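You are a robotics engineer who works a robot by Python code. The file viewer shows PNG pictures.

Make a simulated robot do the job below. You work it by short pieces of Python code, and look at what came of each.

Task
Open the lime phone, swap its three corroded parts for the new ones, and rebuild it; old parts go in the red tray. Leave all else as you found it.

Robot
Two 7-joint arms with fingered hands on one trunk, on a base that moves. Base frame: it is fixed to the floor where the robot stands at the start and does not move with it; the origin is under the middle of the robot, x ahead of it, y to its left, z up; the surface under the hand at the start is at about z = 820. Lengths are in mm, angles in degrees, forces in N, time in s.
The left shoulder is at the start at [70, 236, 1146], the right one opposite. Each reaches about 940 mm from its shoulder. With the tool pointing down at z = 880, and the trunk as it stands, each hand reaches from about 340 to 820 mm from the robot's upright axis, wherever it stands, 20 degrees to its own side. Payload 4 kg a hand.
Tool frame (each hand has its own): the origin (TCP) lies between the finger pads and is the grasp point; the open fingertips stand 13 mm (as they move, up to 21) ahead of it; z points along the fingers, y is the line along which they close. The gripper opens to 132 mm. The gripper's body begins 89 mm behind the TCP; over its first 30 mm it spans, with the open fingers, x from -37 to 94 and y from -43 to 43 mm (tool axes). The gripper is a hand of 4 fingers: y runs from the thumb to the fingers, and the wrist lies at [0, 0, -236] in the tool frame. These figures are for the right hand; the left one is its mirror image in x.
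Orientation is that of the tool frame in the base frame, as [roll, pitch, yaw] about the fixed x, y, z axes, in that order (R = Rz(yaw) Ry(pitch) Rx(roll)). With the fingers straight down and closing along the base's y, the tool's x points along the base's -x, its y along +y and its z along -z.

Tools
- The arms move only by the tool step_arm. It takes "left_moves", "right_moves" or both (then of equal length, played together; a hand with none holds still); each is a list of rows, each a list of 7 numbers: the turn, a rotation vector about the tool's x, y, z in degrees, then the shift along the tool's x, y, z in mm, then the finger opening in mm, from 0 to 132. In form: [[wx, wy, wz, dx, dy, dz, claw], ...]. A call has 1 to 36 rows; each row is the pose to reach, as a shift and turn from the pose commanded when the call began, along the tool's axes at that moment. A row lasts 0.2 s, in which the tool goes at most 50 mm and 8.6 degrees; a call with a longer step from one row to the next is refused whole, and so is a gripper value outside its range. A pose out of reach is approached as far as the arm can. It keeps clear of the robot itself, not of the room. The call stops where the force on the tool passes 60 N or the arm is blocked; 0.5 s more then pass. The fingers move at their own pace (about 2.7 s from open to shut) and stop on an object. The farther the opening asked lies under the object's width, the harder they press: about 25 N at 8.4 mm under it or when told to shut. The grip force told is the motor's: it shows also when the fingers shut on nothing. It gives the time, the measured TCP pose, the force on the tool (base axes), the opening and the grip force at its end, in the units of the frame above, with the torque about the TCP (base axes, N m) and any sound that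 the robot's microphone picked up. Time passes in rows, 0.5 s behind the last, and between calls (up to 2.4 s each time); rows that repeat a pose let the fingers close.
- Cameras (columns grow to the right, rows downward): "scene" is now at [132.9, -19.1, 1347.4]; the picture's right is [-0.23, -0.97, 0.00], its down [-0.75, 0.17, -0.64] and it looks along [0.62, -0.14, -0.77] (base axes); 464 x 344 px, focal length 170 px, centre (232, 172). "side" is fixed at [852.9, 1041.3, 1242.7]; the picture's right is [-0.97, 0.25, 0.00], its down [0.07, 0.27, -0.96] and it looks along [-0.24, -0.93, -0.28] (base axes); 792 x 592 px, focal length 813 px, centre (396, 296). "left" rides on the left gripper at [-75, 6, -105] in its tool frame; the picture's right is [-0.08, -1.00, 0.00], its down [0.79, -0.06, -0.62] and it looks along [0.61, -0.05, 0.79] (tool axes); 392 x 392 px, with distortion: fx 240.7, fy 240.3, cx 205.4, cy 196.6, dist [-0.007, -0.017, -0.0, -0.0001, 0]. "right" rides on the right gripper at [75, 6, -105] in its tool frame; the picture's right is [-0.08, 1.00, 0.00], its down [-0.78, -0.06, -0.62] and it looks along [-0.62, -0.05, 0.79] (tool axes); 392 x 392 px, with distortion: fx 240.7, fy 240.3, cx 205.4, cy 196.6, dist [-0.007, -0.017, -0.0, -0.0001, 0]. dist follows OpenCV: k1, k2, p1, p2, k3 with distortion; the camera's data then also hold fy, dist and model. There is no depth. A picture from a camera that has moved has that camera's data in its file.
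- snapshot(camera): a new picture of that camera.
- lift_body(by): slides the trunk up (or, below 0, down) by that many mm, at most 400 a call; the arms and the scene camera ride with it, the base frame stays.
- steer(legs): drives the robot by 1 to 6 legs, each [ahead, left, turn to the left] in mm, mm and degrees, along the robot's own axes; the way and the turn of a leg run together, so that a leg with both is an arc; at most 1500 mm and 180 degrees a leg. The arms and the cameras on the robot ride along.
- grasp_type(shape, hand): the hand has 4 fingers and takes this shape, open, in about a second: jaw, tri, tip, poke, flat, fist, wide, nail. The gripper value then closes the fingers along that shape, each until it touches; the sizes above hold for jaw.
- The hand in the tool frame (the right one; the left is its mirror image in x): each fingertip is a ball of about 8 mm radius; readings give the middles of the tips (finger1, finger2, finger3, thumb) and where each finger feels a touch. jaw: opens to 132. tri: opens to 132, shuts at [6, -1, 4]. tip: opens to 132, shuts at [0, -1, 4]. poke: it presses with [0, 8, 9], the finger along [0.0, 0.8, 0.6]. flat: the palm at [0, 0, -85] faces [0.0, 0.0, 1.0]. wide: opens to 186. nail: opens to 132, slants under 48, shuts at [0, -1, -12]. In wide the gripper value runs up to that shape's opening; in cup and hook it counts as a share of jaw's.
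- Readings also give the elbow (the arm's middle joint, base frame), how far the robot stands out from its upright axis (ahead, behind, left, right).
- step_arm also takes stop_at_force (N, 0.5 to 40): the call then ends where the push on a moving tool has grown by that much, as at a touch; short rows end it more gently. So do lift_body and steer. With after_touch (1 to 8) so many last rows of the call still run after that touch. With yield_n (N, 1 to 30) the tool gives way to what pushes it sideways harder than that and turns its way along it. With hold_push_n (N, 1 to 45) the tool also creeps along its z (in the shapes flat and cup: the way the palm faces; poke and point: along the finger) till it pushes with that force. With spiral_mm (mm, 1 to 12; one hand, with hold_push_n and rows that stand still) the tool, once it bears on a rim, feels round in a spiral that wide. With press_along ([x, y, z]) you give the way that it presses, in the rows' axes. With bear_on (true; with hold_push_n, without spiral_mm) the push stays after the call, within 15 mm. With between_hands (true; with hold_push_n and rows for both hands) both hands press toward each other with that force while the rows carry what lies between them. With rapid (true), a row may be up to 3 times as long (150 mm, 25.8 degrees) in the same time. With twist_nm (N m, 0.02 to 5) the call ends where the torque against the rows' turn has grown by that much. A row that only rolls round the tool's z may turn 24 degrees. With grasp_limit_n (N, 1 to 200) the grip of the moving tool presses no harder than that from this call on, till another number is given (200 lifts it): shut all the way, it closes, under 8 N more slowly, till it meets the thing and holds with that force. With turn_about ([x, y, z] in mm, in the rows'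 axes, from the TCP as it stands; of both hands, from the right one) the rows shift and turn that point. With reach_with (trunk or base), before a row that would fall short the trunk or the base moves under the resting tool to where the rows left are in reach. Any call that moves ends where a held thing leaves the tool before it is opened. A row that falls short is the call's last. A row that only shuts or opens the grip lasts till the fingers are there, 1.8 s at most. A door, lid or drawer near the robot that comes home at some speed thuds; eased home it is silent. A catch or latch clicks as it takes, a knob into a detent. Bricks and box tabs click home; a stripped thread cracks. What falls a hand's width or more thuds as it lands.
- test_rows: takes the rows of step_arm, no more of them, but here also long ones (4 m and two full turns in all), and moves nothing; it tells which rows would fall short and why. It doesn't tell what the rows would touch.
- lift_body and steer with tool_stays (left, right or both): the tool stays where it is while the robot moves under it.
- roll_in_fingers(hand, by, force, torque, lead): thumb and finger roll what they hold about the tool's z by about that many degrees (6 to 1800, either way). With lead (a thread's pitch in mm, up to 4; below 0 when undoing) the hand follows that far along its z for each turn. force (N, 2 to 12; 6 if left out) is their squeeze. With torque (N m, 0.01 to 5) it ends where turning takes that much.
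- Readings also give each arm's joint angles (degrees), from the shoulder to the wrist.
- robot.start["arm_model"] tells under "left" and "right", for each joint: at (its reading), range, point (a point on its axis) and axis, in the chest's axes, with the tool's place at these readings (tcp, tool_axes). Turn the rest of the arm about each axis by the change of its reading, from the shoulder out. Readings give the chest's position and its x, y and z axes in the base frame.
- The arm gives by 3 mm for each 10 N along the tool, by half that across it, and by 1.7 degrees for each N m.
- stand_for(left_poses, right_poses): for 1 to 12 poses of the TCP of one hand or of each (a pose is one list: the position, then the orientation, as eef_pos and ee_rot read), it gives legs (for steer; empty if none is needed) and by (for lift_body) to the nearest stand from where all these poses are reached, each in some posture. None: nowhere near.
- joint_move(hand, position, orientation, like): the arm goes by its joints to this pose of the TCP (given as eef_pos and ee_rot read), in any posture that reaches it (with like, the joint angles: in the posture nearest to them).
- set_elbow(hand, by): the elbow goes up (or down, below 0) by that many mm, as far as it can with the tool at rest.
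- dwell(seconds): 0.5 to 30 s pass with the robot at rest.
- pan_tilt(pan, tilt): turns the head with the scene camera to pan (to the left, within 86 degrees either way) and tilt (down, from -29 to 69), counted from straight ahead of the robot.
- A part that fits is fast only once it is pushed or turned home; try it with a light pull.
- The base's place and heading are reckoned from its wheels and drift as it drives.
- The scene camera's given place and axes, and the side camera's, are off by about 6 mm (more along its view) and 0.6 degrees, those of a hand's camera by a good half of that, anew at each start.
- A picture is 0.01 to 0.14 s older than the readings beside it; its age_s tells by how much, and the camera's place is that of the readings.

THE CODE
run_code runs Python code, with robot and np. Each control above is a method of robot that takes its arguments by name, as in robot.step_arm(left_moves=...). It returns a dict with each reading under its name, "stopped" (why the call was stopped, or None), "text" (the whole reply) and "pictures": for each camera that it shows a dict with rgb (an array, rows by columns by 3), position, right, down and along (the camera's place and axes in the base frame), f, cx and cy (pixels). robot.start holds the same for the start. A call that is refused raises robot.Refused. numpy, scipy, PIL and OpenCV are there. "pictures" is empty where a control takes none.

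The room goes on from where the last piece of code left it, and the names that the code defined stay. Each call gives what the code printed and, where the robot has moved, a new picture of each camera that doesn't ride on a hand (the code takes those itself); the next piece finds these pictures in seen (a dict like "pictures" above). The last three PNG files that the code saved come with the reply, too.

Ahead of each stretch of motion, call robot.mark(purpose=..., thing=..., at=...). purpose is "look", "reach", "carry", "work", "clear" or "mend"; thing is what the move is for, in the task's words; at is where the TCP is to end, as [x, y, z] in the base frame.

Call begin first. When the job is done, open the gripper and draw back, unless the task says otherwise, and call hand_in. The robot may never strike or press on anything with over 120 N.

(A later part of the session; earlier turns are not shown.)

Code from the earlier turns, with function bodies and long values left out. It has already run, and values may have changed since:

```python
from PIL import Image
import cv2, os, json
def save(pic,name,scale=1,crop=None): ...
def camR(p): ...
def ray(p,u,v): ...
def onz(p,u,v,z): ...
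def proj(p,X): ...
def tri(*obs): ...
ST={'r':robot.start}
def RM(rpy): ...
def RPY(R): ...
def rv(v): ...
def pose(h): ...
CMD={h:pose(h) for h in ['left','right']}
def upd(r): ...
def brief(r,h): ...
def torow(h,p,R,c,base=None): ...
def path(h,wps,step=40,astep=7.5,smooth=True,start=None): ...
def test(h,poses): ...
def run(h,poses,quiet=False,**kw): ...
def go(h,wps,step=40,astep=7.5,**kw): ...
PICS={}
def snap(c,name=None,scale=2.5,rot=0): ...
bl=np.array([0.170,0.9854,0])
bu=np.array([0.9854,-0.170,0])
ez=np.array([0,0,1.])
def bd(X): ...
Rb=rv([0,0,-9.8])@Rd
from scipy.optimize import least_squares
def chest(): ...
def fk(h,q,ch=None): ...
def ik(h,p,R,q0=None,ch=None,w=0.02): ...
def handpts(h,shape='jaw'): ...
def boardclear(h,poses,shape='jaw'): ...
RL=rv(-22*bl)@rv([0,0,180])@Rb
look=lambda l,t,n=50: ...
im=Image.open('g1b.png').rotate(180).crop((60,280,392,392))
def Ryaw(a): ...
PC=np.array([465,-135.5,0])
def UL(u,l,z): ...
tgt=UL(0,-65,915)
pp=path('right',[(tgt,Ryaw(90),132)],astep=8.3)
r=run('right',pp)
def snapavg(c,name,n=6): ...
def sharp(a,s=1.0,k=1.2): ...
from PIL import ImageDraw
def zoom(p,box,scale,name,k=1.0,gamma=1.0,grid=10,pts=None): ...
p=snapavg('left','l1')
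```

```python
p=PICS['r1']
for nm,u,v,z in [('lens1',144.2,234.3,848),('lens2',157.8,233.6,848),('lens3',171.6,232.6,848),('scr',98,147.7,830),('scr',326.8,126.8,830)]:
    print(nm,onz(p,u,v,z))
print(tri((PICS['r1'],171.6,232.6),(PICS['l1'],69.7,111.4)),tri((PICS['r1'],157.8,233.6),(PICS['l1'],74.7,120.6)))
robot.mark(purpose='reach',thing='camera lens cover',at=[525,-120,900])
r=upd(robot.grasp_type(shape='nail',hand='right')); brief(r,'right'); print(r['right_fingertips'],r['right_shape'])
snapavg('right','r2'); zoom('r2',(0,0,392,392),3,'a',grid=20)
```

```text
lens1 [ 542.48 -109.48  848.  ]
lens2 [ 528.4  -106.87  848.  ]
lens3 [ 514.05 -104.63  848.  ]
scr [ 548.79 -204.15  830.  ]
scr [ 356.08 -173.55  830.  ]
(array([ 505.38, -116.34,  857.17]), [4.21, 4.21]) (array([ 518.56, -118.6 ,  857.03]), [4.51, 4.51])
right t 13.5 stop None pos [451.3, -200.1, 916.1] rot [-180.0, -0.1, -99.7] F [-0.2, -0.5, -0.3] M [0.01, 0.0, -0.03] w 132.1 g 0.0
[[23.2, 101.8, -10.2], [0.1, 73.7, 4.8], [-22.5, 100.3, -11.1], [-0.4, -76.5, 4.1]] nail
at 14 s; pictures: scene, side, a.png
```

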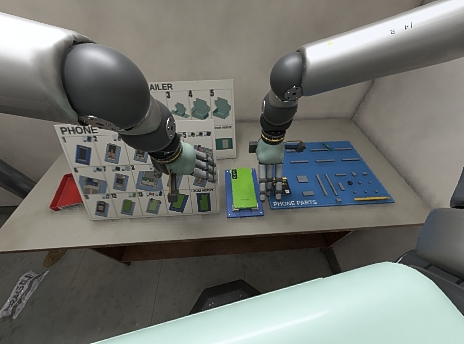

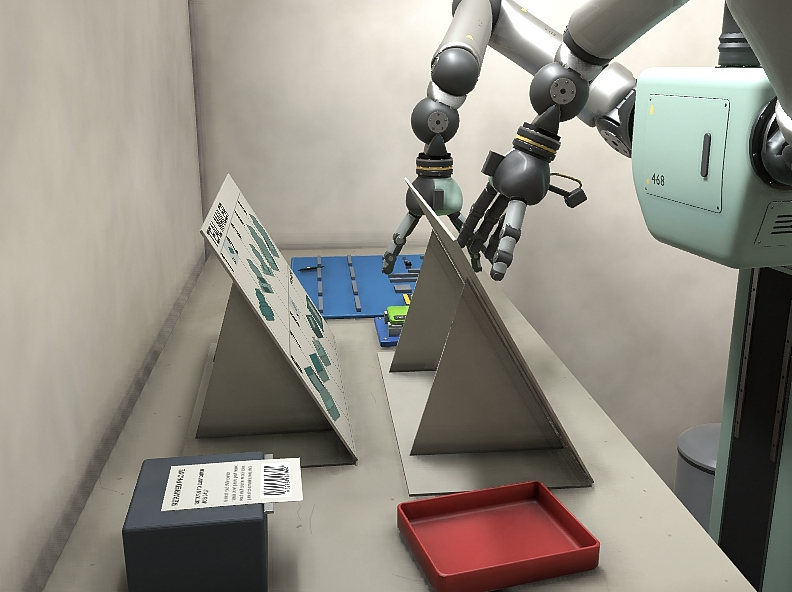

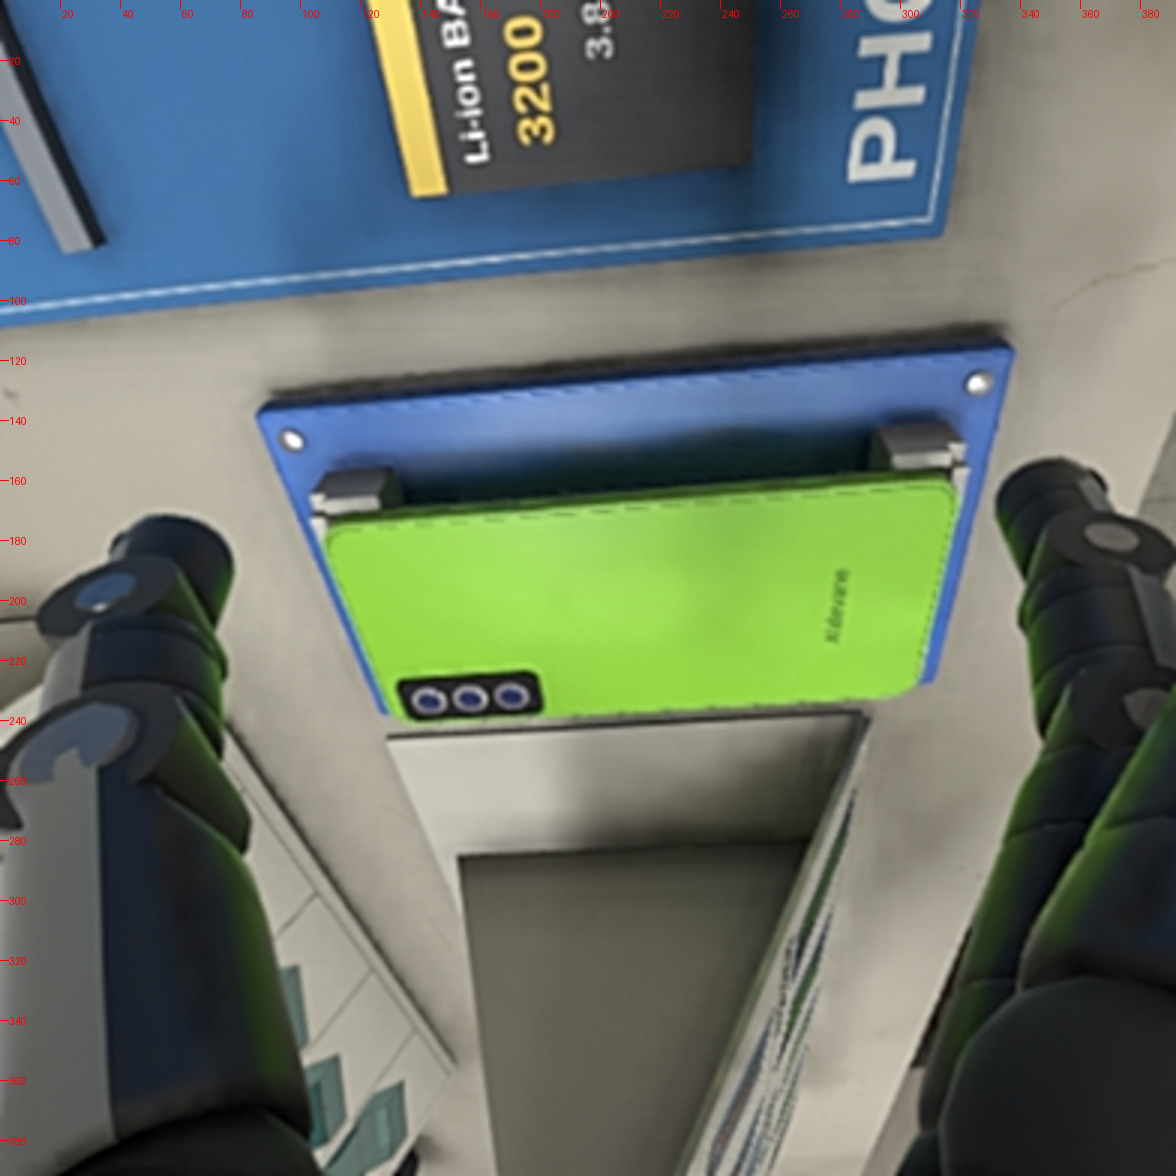

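```python
p=PICS['r1']
X=onz(p,291,238.5,821); print(X,bd(X))
tgt=UL(25,-12,905)
print(tgt,bd(tgt))
pp=path('right',[(UL(10,-50,912),Ryaw(135),70),(tgt,Ryaw(180),28)],astep=8.3)
print(test('right',pp))
robot.mark(purpose='reach',thing='camera lens cover',at=list(map(float,tgt)))
r=run('right',pp)
print(r['right_joint angles'],r['right_fingertips'])
snapavg('right','r3'); zoom('r3',(0,0,392,392),3,'a',grid=20)
snapavg('left','l2'); zoom('l2',(0,0,392,392),3,'b',grid=20,k=0)
```

```text
[388.06 -31.14 821.  ] [[-202.12   -2.22    5.84]]
[ 487.59 -151.57  905.  ] [[-303.88  129.8   -54.83]]
every row is in reach
right fingertips at the last pose, as now bent (base frame): [[492.0, -255.0, 918.0], [474.0, -224.0, 902.0], [446.0, -247.0, 918.0], [499.0, -76.0, 903.0]]
right t 16.4 stop None pos [488.2, -151.6, 906.0] rot [-180.0, 0.3, -9.6] F [0.1, -0.4, 0.3] M [-0.02, 0.0, -0.01] w 33.3 g 3.9
    right joints allow a turn about the tool's z of: [260.0, -70.0]
[-65.3, 146.6, 71.5, 111.7, -78.3, 17.5, -93.7] [[22.5, 99.3, -9.0], [-0.1, 21.7, -12.2], [-23.2, 99.0, -9.3], [0.1, -23.2, -12.7]]
at 16 s; pictures: scene, side, a.png, b.png
```

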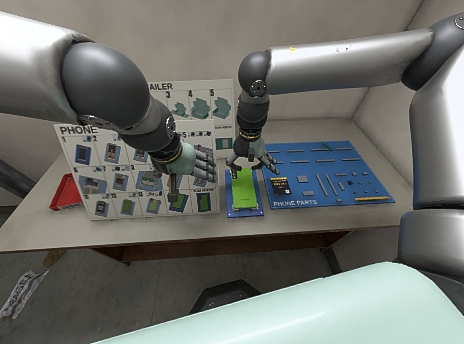

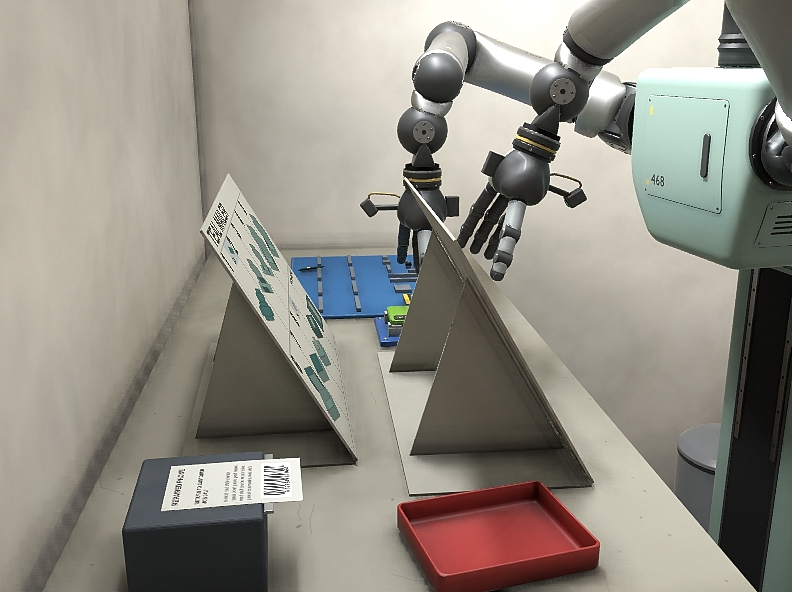

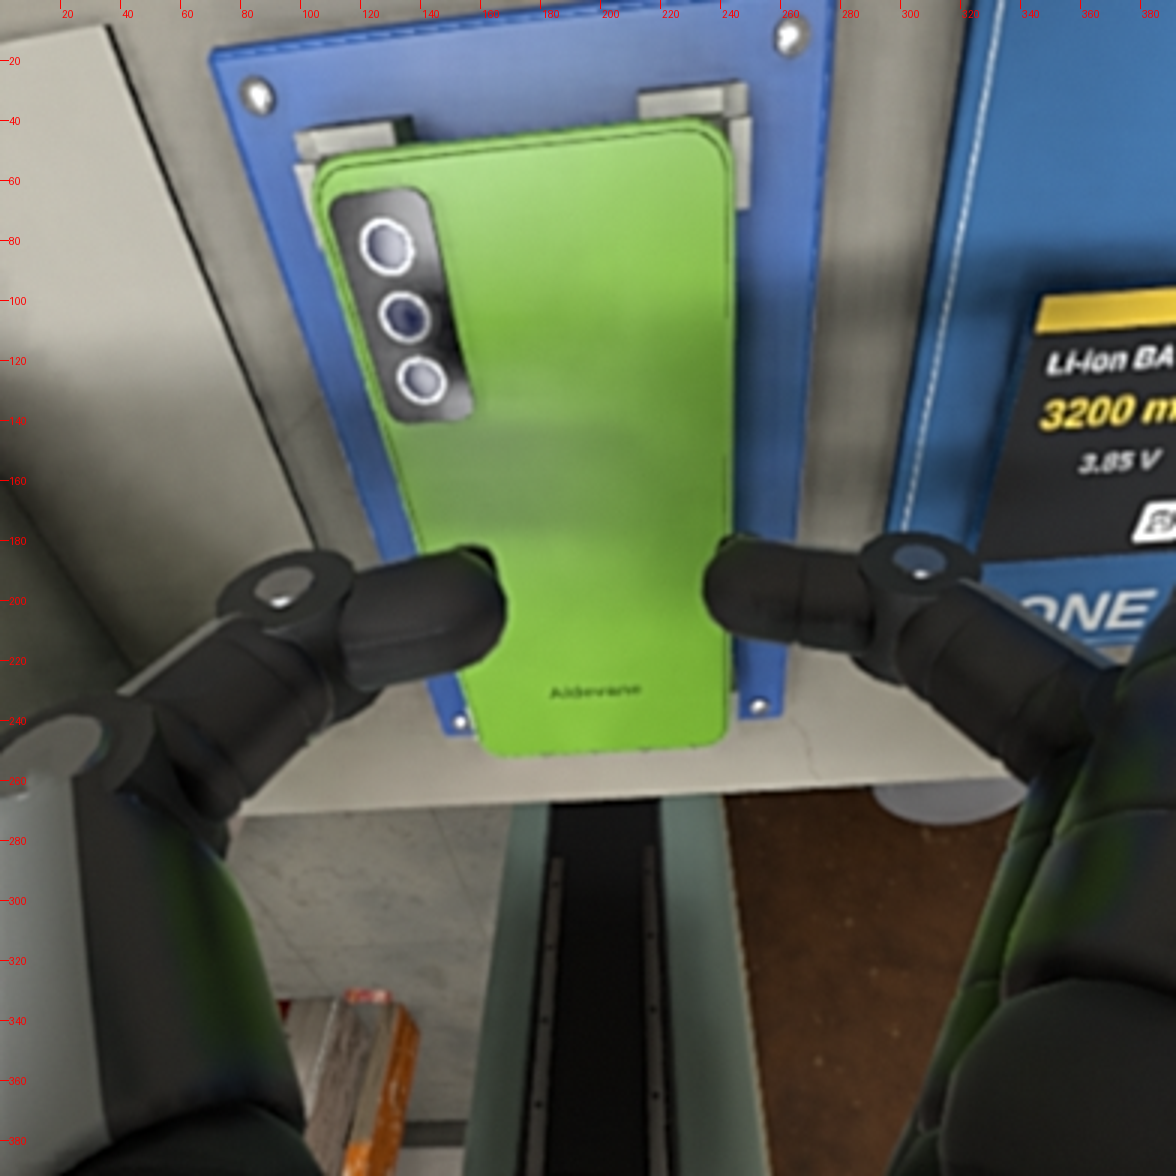

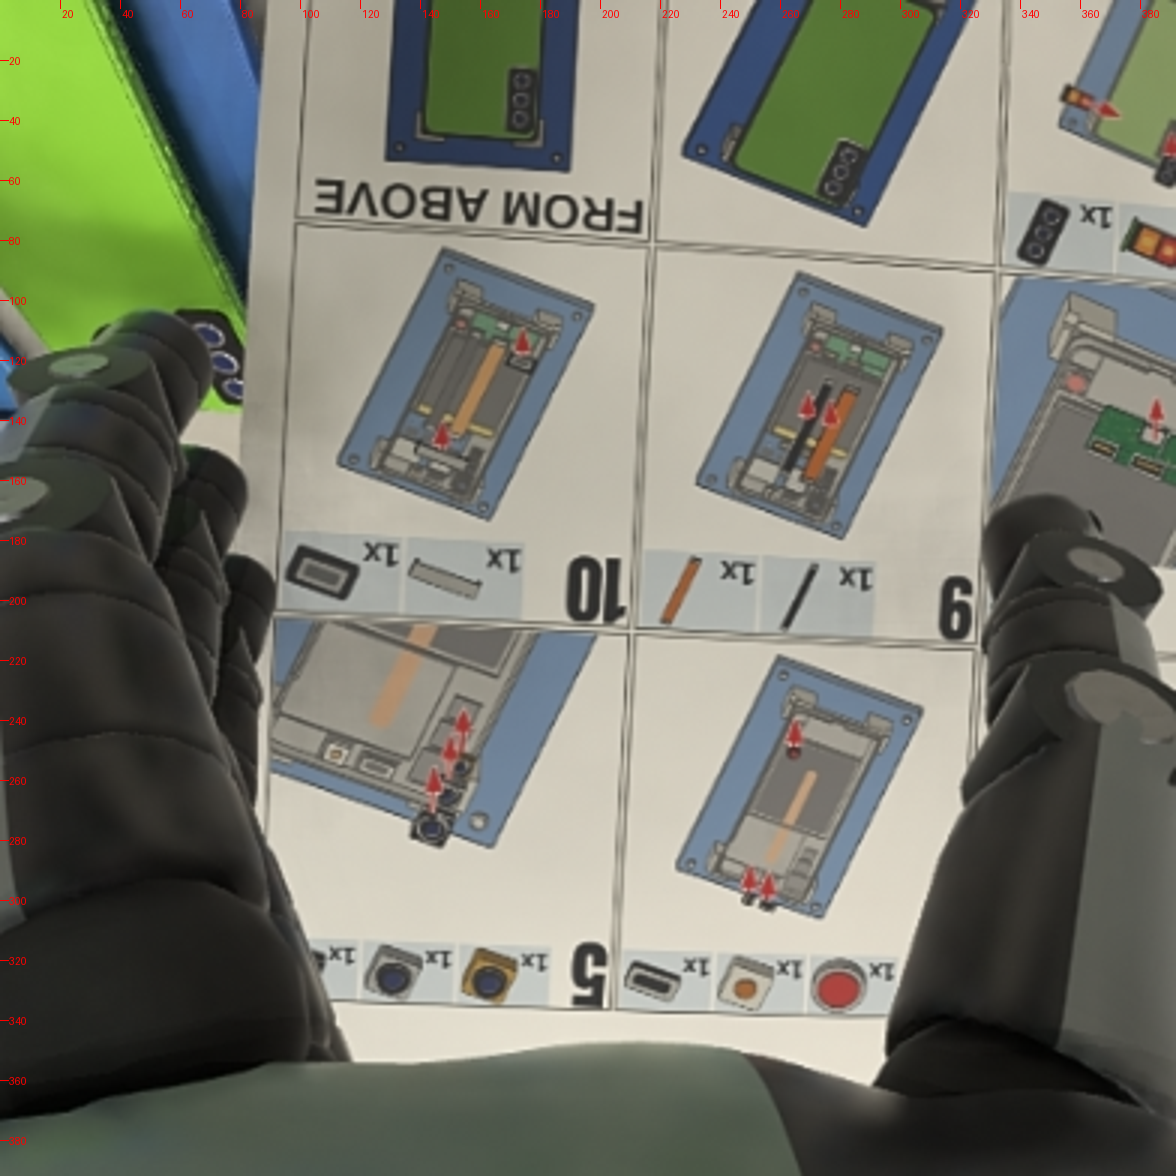

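```python
zoom('r3',(120,160,280,230),9,'a',gamma=0.6,k=1.5)
zoom('r3',(60,0,280,150),7,'b',gamma=0.9,k=1.0)
zoom('r3',(130,215,290,265),9,'c',gamma=0.9,k=1.0)
print(PICS['r3']['position'],PICS['r3']['tcp'][0])
for n in ['r1','r2','r3']:
    p=PICS[n]; t,R=p['tcp']; print(R.T@(p['position']-t), (R.T@camR(p)).round(4).tolist())
```

```text
[ 560.3 -169.5 1010.5] [ 488.2 -151.6  906. ]
[  74.83    5.45 -104.95] [[-0.0763, -0.7852, -0.6145], [0.9971, -0.0613, -0.0455], [-0.0019, -0.6162, 0.7877]]
[  74.35    4.16 -106.27] [[-0.0792, -0.7852, -0.6141], [0.9969, -0.0627, -0.0484], [-0.0005, -0.616, 0.7878]]
[  73.53    5.63 -104.89] [[-0.078, -0.7853, -0.6142], [0.997, -0.0611, -0.0486], [0.0006, -0.6162, 0.7876]]
at 16 s; pictures: a.png, b.png, c.png
```

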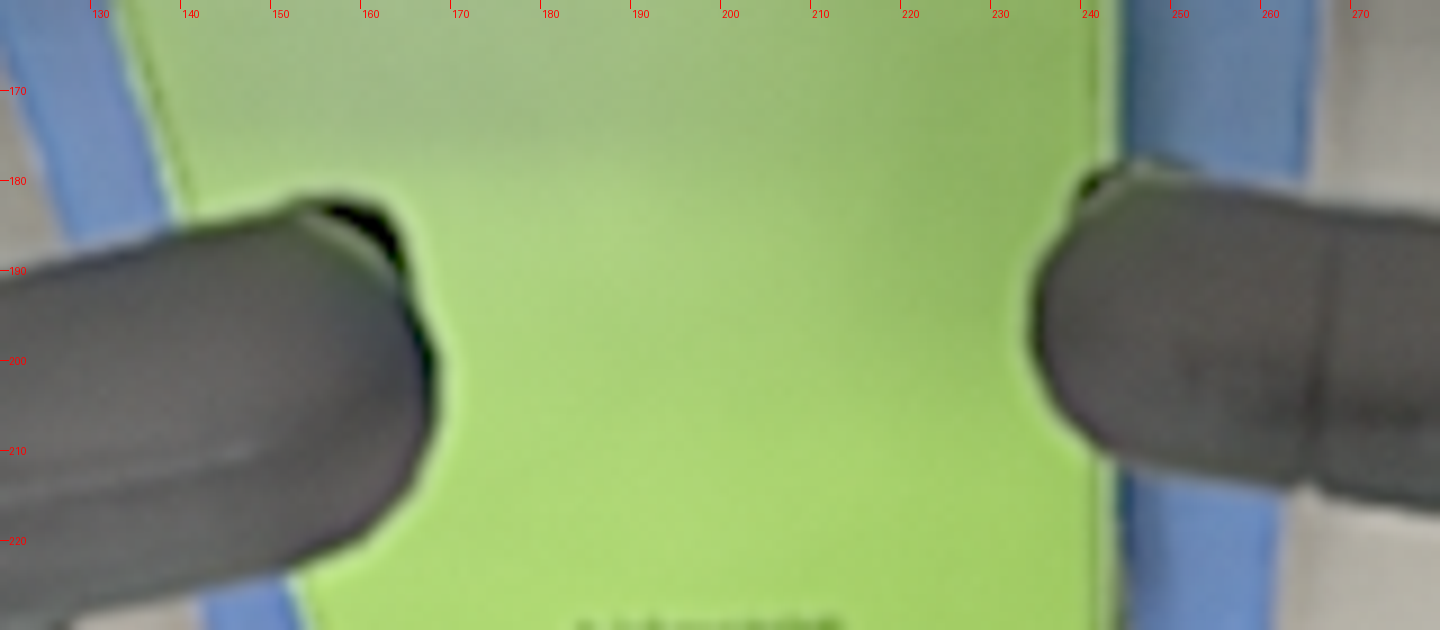

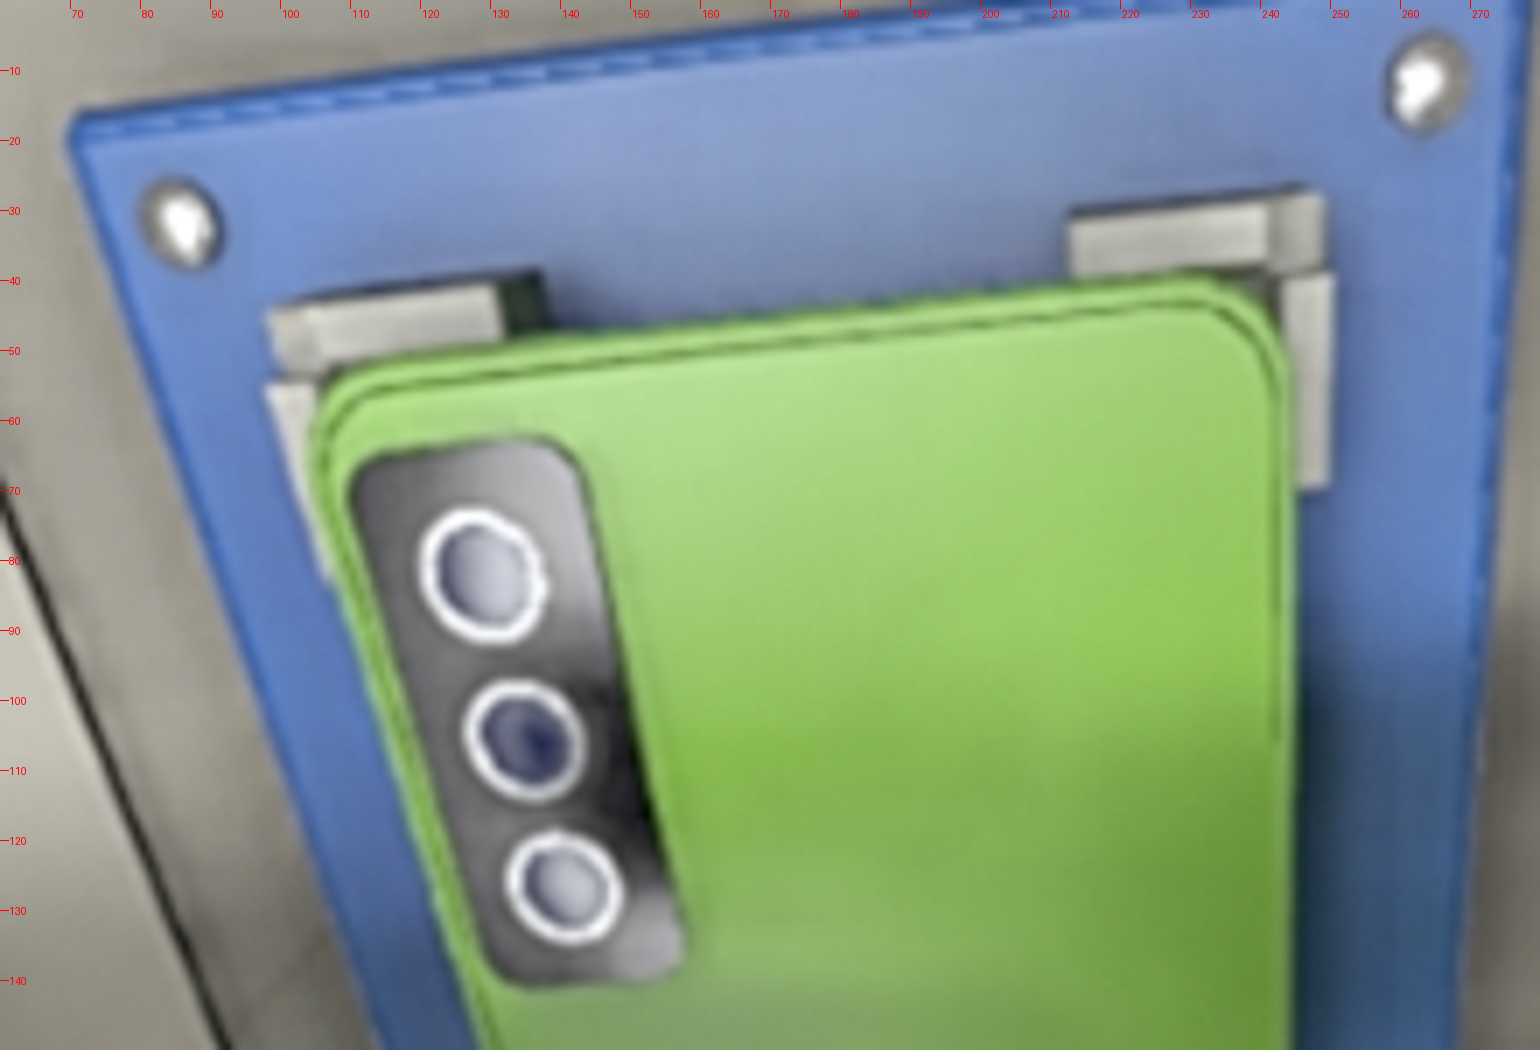

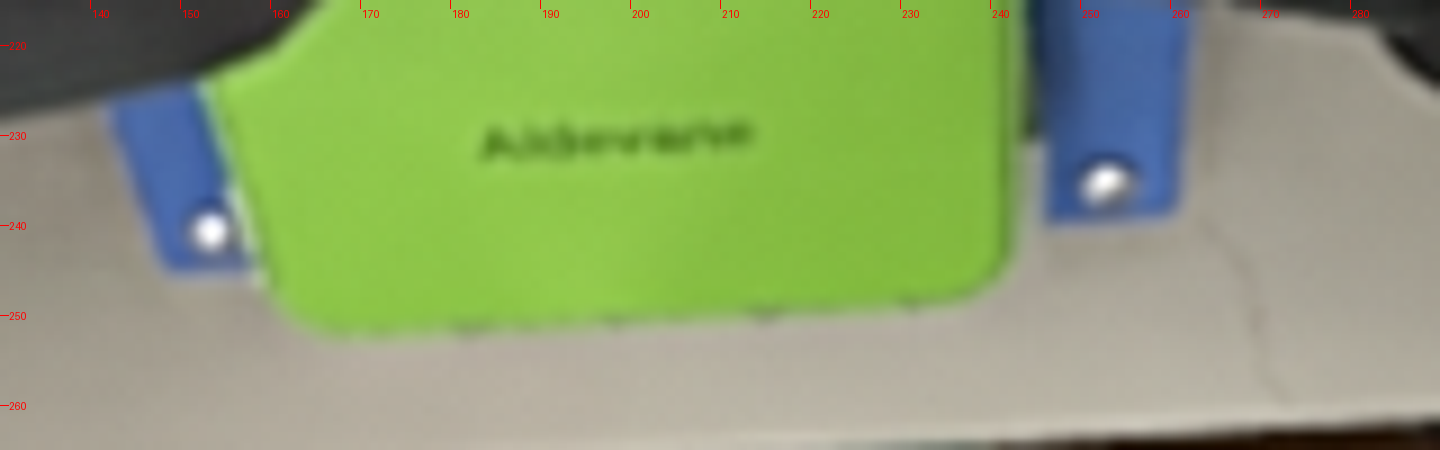

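```python
for n in ['r0','r1','r2','r3','g3','l1','l2']:
    p=PICS[n]; print(n,p['position'],RPY(camR(p)),p['tcp'][0],RPY(p['tcp'][1]))
def gray(p): 
    a=np.asarray(p['rgb'],np.float32); return a.mean(2) if a.ndim==3 else a
def track(p1,p2,u,v,w=10,s=6,u2=None,v2=None):
    a=np.asarray(p1['rgb'],np.float32); b=np.asarray(p2['rgb'],np.float32)
    if u2 is None: u2,v2=u,v
    K=8
    def patch(img,u,v,w):
        xs=(np.arange(-w*K,w*K+1)/K+u-0.5).astype(np.float32); ys=(np.arange(-w*K,w*K+1)/K+v-0.5).astype(np.float32)
        X,Y=np.meshgrid(xs,ys); return cv2.remap(img,X,Y,cv2.INTER_CUBIC,borderMode=cv2.BORDER_REPLICATE)
    m=cv2.matchTemplate(patch(b,u2,v2,w+s),patch(a,u,v,w),cv2.TM_CCOEFF_NORMED)
    _,mx,_,loc=cv2.minMaxLoc(m); return np.array([u2+loc[0]/K-s,v2+loc[1]/K-s]),mx
for a,b,pts in [('r1','r2',[(98,147.7,830),(326.8,126.8,830),(157.8,233.6,850),(138,66,832)]),('g3','l1',[(185,190,960),(150,65,870),(320,190,960)]),('l1','l2',[(185,190,960),(150,65,870),(320,190,960)])]:
    for u,v,z in pts:
        q,m=track(PICS[a],PICS[b],u,v); print(a,b,q-[u,v],round(m,3),'pred',proj(PICS[b],onz(PICS[a],u,v,z))[0]-[u,v])
```

```text
r0 [ 390.1 -334.1 1080.7] [142.03  -0.09  85.51] [ 463.3 -338.7  976.6] [179.9   0.  180. ]
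r1 [ 435.4 -272.9 1021.8] [142.08  -0.3  165.52] [ 453.5 -200.3  916.7] [ 179.8   -0.1 -100.1]
r2 [ 434.7 -272.5 1022.5] [142.08  -0.02 165.76] [ 451.3 -200.1  916.1] [-180.    -0.1  -99.7]
r3 [ 560.3 -169.5 1010.5] [ 141.66    0.01 -104.08] [ 488.2 -151.6  906. ] [180.    0.3  -9.6]
g3 [ 344.9   49.7 1056.8] [119.91   1.73  84.39] [452.6  37.  985.3] [180.  -22.2  -9.7]
l1 [ 342.8   48.9 1055.1] [119.86   1.67  84.38] [451.1  36.9 986.3] [180.  -22.2  -9.7]
l2 [ 342.7   49.  1055.1] [119.86   1.67  84.37] [450.9  37.  986.2] [180.  -22.2  -9.7]
r1 r2 [-0.38 -1.  ] 0.993 pred [ 0.03 -1.23]
r1 r2 [-0.5  1. ] 0.981 pred [-0.37  0.12]
r1 r2 [-1.12 -0.62] 0.986 pred [-0.57 -0.97]
r1 r2 [ 0.  -0.5] 0.999 pred [ 0.24 -0.89]
g3 l1 [-0.12  0.12] 0.995 pred [1.23 3.07]
g3 l1 [-0.12  0.88] 0.996 pred [1.17 3.45]
g3 l1 [-0.75  0.38] 0.978 pred [0.58 3.03]
l1 l2 [-0.12  0.25] 0.998 pred [-0.07  0.06]
l1 l2 [-0.12  0.38] 0.983 pred [-0.04  0.13]
l1 l2 [-0.12  0.12] 0.995 pred [-0.15  0.05]
at 16 s; pictures: none, as the robot has not moved
```

```python
def toUL(X): X=np.asarray(X,float)-PC; return np.stack([X@bu,X@bl,X[...,2]],-1)
def frUL(A): A=np.asarray(A,float); return PC+A[...,0:1]*bu+A[...,1:2]*bl+A[...,2:3]*ez
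def orth(M): U,_,Vt=np.linalg.svd(M); return U@Vt
HE0={'right':(np.array([75,6,-105.]),orth(np.array([[-0.078,-0.7852,-0.6143],[0.997,-0.0617,-0.0475],[-0.0005,-0.6161,0.7877]]))),
     'left':(np.array([-75,6,-105.]),orth(np.array([[-0.078,0.7852,0.6143],[-0.997,-0.0617,-0.0475],[0.0005,-0.6161,0.7877]])))}
HEd={'right':np.zeros(6),'left':np.zeros(6)}
V={}
def addview(n,h,cmd=None):
    p=PICS[n]; V[n]=dict(h=h,cmd=cmd if cmd else (CMD[h][0].copy(),CMD[h][1].copy()),d=np.zeros(6),rgb=np.asarray(p['rgb'],np.float32),obs={})
def tcp_of(n,d=None):
    v=V[n]; d=v['d'] if d is None else d; return v['cmd'][0]+d[:3], rv(d[3:])@v['cmd'][1]
def camfrom(h,p,R,he=None):
    he=HEd[h] if he is None else he; t,Rc=HE0[h]; Rw=R@rv(he[3:])@Rc
    return dict(position=p+R@(t+he[:3]),right=Rw[:,0],down=Rw[:,1],along=Rw[:,2],f=240.7,fy=240.3,cx=205.4,cy=196.6,dist=[-0.007,-0.017])
def cam(n,d=None,he=None): return camfrom(V[n]['h'],*tcp_of(n,d),he)
addview('r0','right',(np.array(robot.start['right_eef_pos']),RM(robot.start['right_ee_rot'])))
addview('r1','right',(UL(0,-65,915),Ryaw(90))); addview('r2','right',(UL(0,-65,915),Ryaw(90))); addview('r3','right')
def ortho(n,c,hw,res=8,hl=None,cm=None):
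    """top view centred on UL point c; up=+u, left=+l"""
    hl=hl or hw
    a=np.arange(-int(hw*res),int(hw*res)+1)/res; b=np.arange(-int(hl*res),int(hl*res)+1)/res
    Bq,Aq=np.meshgrid(b,a); G=np.stack([c[0]-Aq,c[1]-Bq,np.full_like(Aq,c[2])],-1)
    cm=cm or cam(n); W=frUL(G.reshape(-1,3)); q=proj(cm,W)
    cc=(W-cm['position'])@camR(cm); bad=(cc[:,2]<10)|(np.hypot(cc[:,0],cc[:,1])>1.35*cc[:,2]); q[bad]=-99
    q=q.reshape(*Aq.shape,2).astype(np.float32)-0.5
    return cv2.remap(V[n]['rgb'],q[...,0],q[...,1],cv2.INTER_CUBIC,borderValue=(0,0,0))
def oshow(items,name,hw,res,hl=None,tick=5,k=0.8,gamma=1.0,pts=None):
    hl=hl or hw; ims=[]
    for n,c in items:
        a=ortho(n,c,hw,res,hl); a=sharp(a,res*0.6,k) if k else np.clip(a,0,255)
        im=Image.fromarray((255*(a/255)**gamma).astype(np.uint8)); d=ImageDraw.Draw(im)
        for l in np.arange(np.ceil((c[1]-hl)/tick)*tick,c[1]+hl,tick):
            x=(c[1]-l)*res+int(hl*res); d.line([(x,0),(x,8)],fill='red'); d.text((x+2,8),'%g'%l,fill='red')
        for u in np.arange(np.ceil((c[0]-hw)/tick)*tick,c[0]+hw,tick):
            y=(c[0]-u)*res+int(hw*res); d.line([(0,y),(8,y)],fill='red'); d.text((9,y-5),'%g'%u,fill='red')
        d.text((30,im.height-14),'%s z=%.1f'%(n,c[2]),fill='yellow')
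        if pts is not None:
            for q in pts:
                x=(c[1]-q[1])*res+int(hl*res); y=(c[0]-q[0])*res+int(hw*res); d.line([(x-4,y),(x+4,y)],fill='red'); d.line([(x,y-4),(x,y+4)],fill='red')
        ims.append(np.asarray(im))
    Image.fromarray(np.concatenate(ims,1)).save(name+'.png')
LM={}
def obs(n,**kw): V[n]['obs'].update({k:np.array(v,float) for k,v in kw.items()})
obs('r1',sTR=(98,147.7),sBR=(326.8,126.8),le1=(144.2,234.3),le2=(157.8,233.6),le3=(171.6,232.6),bTL=(137.4,66.5))
obs('r3',sTL=(86.0,31.9),sTR=(263.9,12.1),sBL=(153.5,240.8),sBR=(253.2,235.7),le1=(128.8,82.3),le2=(134.9,105.7),le3=(140.6,126.7),bTL=(347.5,98.5))
obs('r0',sTR=(329,161.6),bTL=(297,115))
for k in ['sTR','sBR','le1','le2','le3','bTL']:
    X,e=tri(*[(cam(n),*V[n]['obs'][k]) for n in V if k in V[n]['obs']]); LM[k]=toUL(X); print(k,LM[k],e)
oshow([(n,(20,-70,826)) for n in ['r0','r1','r3']],'a',140,2,130,tick=20)
```

```text
sTR [ 92.65 -50.72 830.13] [6.92, 2.54, 4.59]
sBR [-100.74  -55.34  827.66] [0.22, 0.22]
le1 [ 68.72  30.79 854.86] [0.73, 0.73]
le2 [ 54.93  30.56 855.13] [0.71, 0.71]
le3 [ 41.07  30.28 855.08] [0.67, 0.67]
bTL [  40.08 -110.62  837.78] [7.66, 3.37, 4.49]
at 16 s; pictures: a.png
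```

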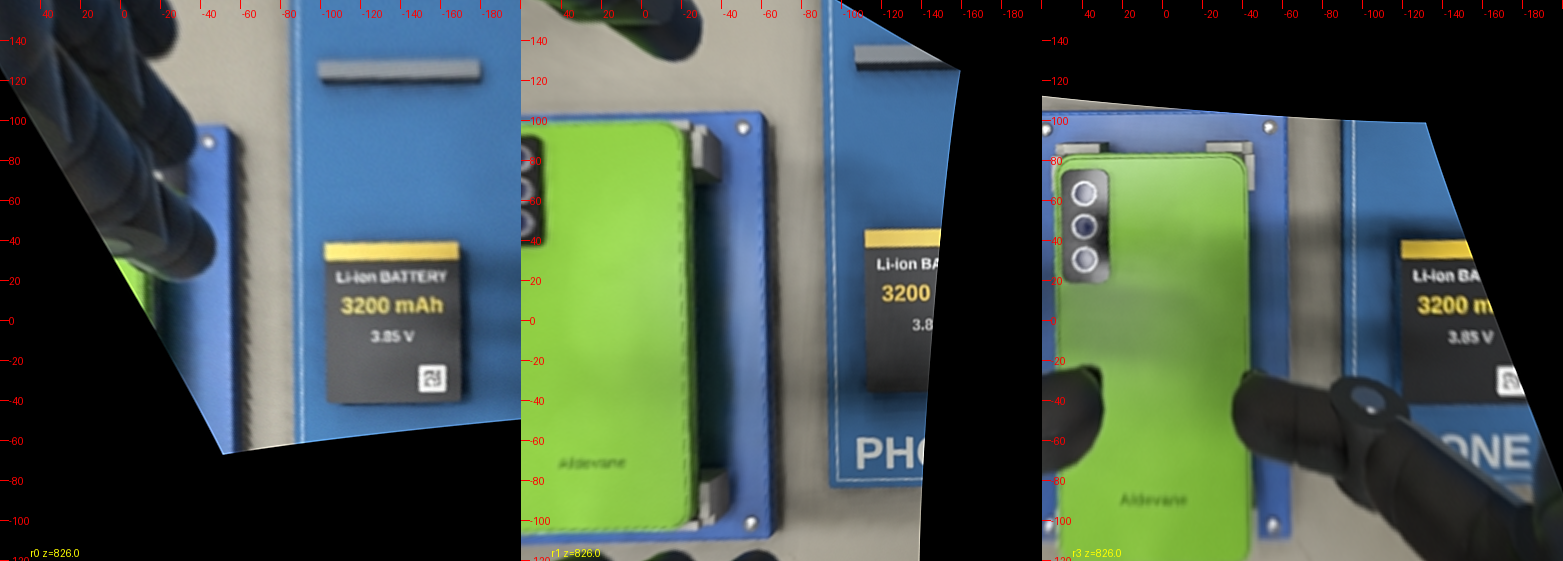

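```python
from scipy.sparse import lil_matrix
ZG={}   # landmark -> z group
FIXV=set()
def BA(views=None,verbose=True,sp=0.5,sr=0.15,spx=0.35,hands=('right',),extra=None):
    views=views or [n for n in V if V[n]['obs']]
    lms=[k for k in LM if sum(k in V[n]['obs'] for n in views)>=(1 if k in ZG else 2)]
    gs=sorted(set(ZG[k] for k in lms if k in ZG))
    x0=np.r_[np.concatenate([HEd[h] for h in hands]),np.concatenate([V[n]['d'] for n in views]),np.concatenate([LM[k] for k in lms])]
    nh=6*len(hands); nv=6*len(views); li={k:i for i,k in enumerate(lms)}
    O={n:[k for k in V[n]['obs'] if k in li] for n in views}
    def f(x,rep=False):
        out=[]; he={h:x[6*i:6*i+6] for i,h in enumerate(hands)}; L=x[nh+nv:].reshape(-1,3); W=frUL(L)
        for h in hands: out+= [he[h][:3]/3.5,he[h][3:]/0.35]
        for i,n in enumerate(views):
            d=x[nh+6*i:nh+6*i+6]; w=V[n].get('w',1.0); out+=[d[:3]/sp*w,d[3:]/sr*w]
            if O[n]:
                e=proj(cam(n,d,he.get(V[n]['h'])),W[[li[k] for k in O[n]]])-np.array([V[n]['obs'][k] for k in O[n]]); out.append(e.ravel()/spx)
                if rep: print(n,'d',d,'rms %.2f'%np.sqrt((e**2).mean()),[(k,round(float(np.hypot(*q)),1)) for k,q in zip(O[n],e) if np.hypot(*q)>0.8])
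        for g in gs:
            z=np.array([L[li[k],2] for k in lms if ZG.get(k)==g]); out.append((z-z.mean())/0.05)
        if extra: out.append(extra(he,{k:L[li[k]] for k in lms}))
        return np.concatenate(out)
    s=least_squares(f,x0,loss='soft_l1',f_scale=2.0,x_scale='jac')
    x=s.x
    for i,h in enumerate(hands): HEd[h]=x[6*i:6*i+6].copy()
    for i,n in enumerate(views): V[n]['d']=x[nh+6*i:nh+6*i+6].copy()
    for k in lms: LM[k]=x[nh+nv+3*li[k]:nh+nv+3*li[k]+3].copy()
    if verbose:
        f(x,True); C=np.linalg.pinv(s.jac.T@s.jac); print('HE',HEd,'sd',np.sqrt(np.diag(C))[:nh])
ZG.update(sTL='scr',sTR='scr',sBL='scr',sBR='scr',le1='le',le2='le',le3='le')
for k in ['sTL','sBL']: LM[k]=toUL(onz(cam('r3'),*V['r3']['obs'][k],829))
BA()
for k in LM: print(k,LM[k])
```

```text
r0 d [ 0.19  0.01  0.   -0.01 -0.02  0.06] rms 0.32 []
r1 d [-0.14 -0.13  0.18  0.    0.04 -0.28] rms 0.17 []
r3 d [-0.05  0.12 -0.18  0.02 -0.03  0.1 ] rms 0.07 []
HE {'right': array([-6.93,  0.24,  0.01, -0.02, -0.01,  0.29]), 'left': array([0., 0., 0., 0., 0., 0.])} sd [0.98 1.02 3.5  0.23 0.21 0.3 ]
sTR [ 89.78 -51.15 838.84]
sBR [-95.29 -52.48 838.84]
le1 [ 64.55  26.99 865.35]
le2 [ 51.65  26.95 865.35]
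le3 [ 38.71  26.75 865.35]
bTL [  39.47 -108.01  845.55]
sTL [ 89.2   53.18 838.84]
sBL [-94.82  52.08 838.84]
at 16 s; pictures: none, as the robot has not moved
```

```python
def toolcam(h,he=None): return camfrom(h,np.zeros(3),np.eye(3),he)
def ballpts(h,c,r,he=None):
    cm=toolcam(h,he); c=np.array(c,float); d=c-cm['position']; D=np.linalg.norm(d); d/=D
    a=np.cross(d,[0,1,0]); a/=np.linalg.norm(a); b=np.cross(d,a); rr=r*np.sqrt(1-r*r/D/D)
    return proj(cm,[c-d*r*r/D+rr*(np.cos(t)*a+np.sin(t)*b) for t in np.arange(0,6.28,0.4)]+[c])
he=HEd['right'].copy(); he[2]=8
zoom('r2',(20,140,110,220),9,'a',gamma=0.6,pts=ballpts('right',[0,-76,4],8,he))
zoom('r2',(302,130,392,210),9,'b',gamma=0.6,pts=ballpts('right',[0,74,5],8,he))
Image.fromarray(np.concatenate([np.asarray(Image.open(f)) for f in ['a.png','b.png']],1)).save('a.png')
zoom('r3',(120,160,280,230),9,'b',gamma=0.6,k=1.5,pts=np.r_[ballpts('right',[0,-23.2,-12.7],8,he),ballpts('right',[0,21.7,-12.2],8,he)])
```

```text
at 16 s; pictures: a.png, b.png
```

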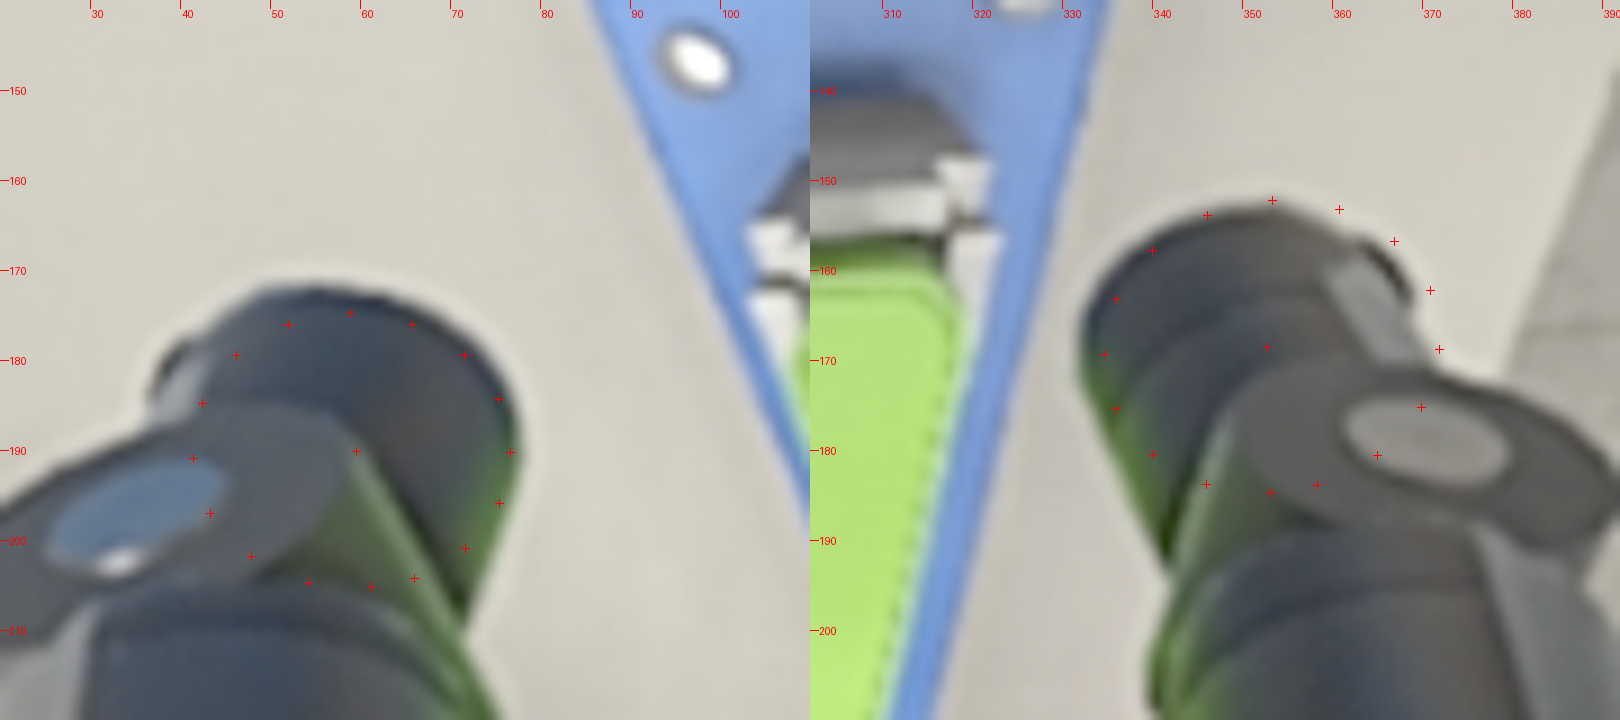

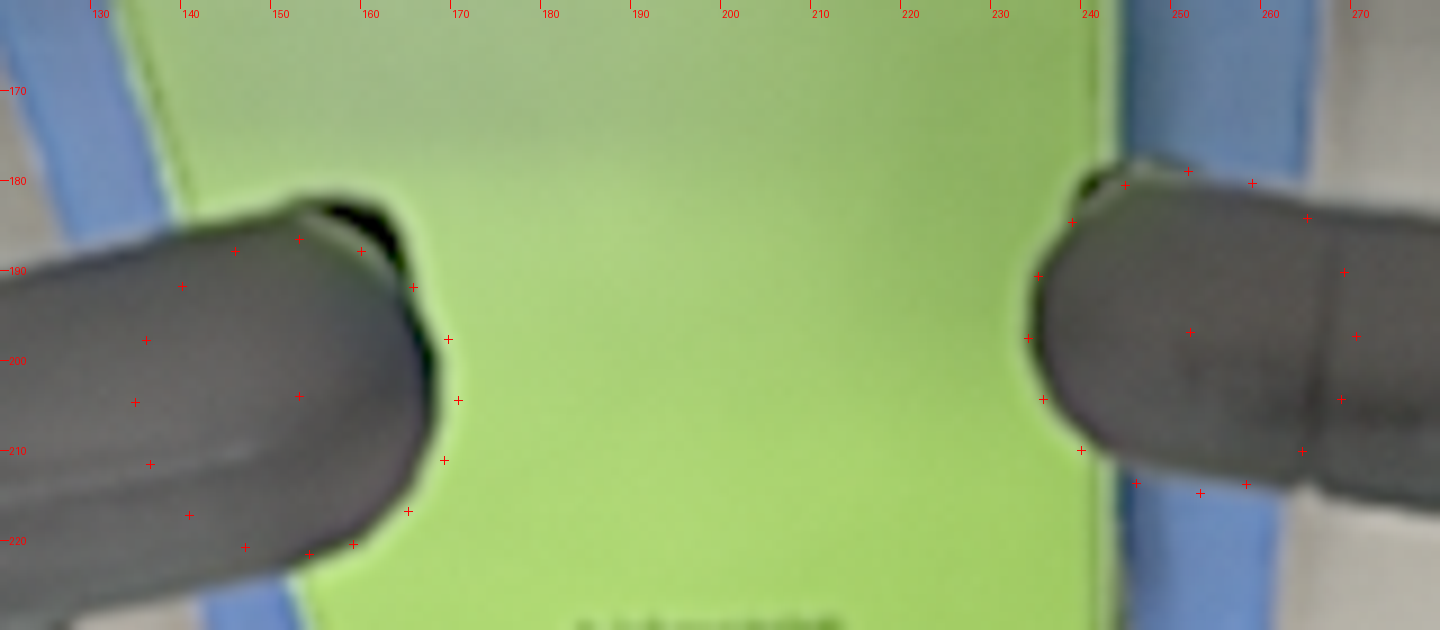

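```python
def match(n1,n2,c,hw=6,s=3,res=6,hl=None,mask=None):
    hl=hl or hw
    a=ortho(n1,c,hw,res,hl); b=ortho(n2,c,hw+s,res,hl+s)
    m=cv2.matchTemplate(b,a,cv2.TM_CCOEFF_NORMED); _,mx,_,(x,y)=cv2.minMaxLoc(m)
    dx=dy=0
    if 0<x<m.shape[1]-1: dx=0.5*(m[y,x-1]-m[y,x+1])/(m[y,x-1]-2*m[y,x]+m[y,x+1]-1e-12)
    if 0<y<m.shape[0]-1: dy=0.5*(m[y-1,x]-m[y+1,x])/(m[y-1,x]-2*m[y,x]+m[y+1,x]-1e-12)
    return np.array([c[0]-((y+dy)-(m.shape[0]-1)/2)/res,c[1]-((x+dx)-(m.shape[1]-1)/2)/res,c[2]]),mx
REF={}
def newlm(k,n,c,hw=5,hl=None,zg=None):
    LM[k]=np.array(c,float); V[n]['obs'][k]=proj(cam(n),frUL(LM[k]))[0]; REF[k]=(n,hw,hl or hw)
    if zg: ZG[k]=zg
def seek(k,n,s=3,thr=0.8,ref=None):
    n0,hw,hl=REF[k]; n0=ref or n0
    if n==n0: return 1
    c=toUL(onz(cam(n0),*V[n0]['obs'][k],LM[k][2])); q=proj(cam(n),frUL(c))[0]
    if not(6<q[0]<386 and 6<q[1]<386): return None
    c2,m=match(n0,n,c,hw,s,hl=hl)
    if m>thr and np.abs(c2-c).max()<s-0.3: V[n]['obs'][k]=proj(cam(n),frUL(c2))[0]
    else: V[n]['obs'].pop(k,None)
    return round(m,2)
EX=lambda he,L: np.array([(he['right'][2]-8)/0.05]) if 'right' in he else np.zeros(1)
BA(extra=EX)
oshow([(n,(0,-55,836)) for n in ['r0','r1','r3']],'a',110,2.4,110,tick=20)
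oshow([(n,(0,0,854)) for n in ['r1','r3']],'b',95,7,55,tick=10)
```

```text
r0 d [ 0.19  0.01  0.   -0.01 -0.02  0.06] rms 0.32 []
r1 d [-0.14 -0.13  0.18 -0.    0.04 -0.28] rms 0.17 []
r3 d [-0.05  0.12 -0.18  0.02 -0.03  0.1 ] rms 0.07 []
HE {'right': array([-6.92,  0.24,  8.  , -0.01, -0.01,  0.29]), 'left': array([0., 0., 0., 0., 0., 0.])} sd [0.98 1.02 0.05 0.23 0.21 0.3 ]
at 16 s; pictures: a.png, b.png
```

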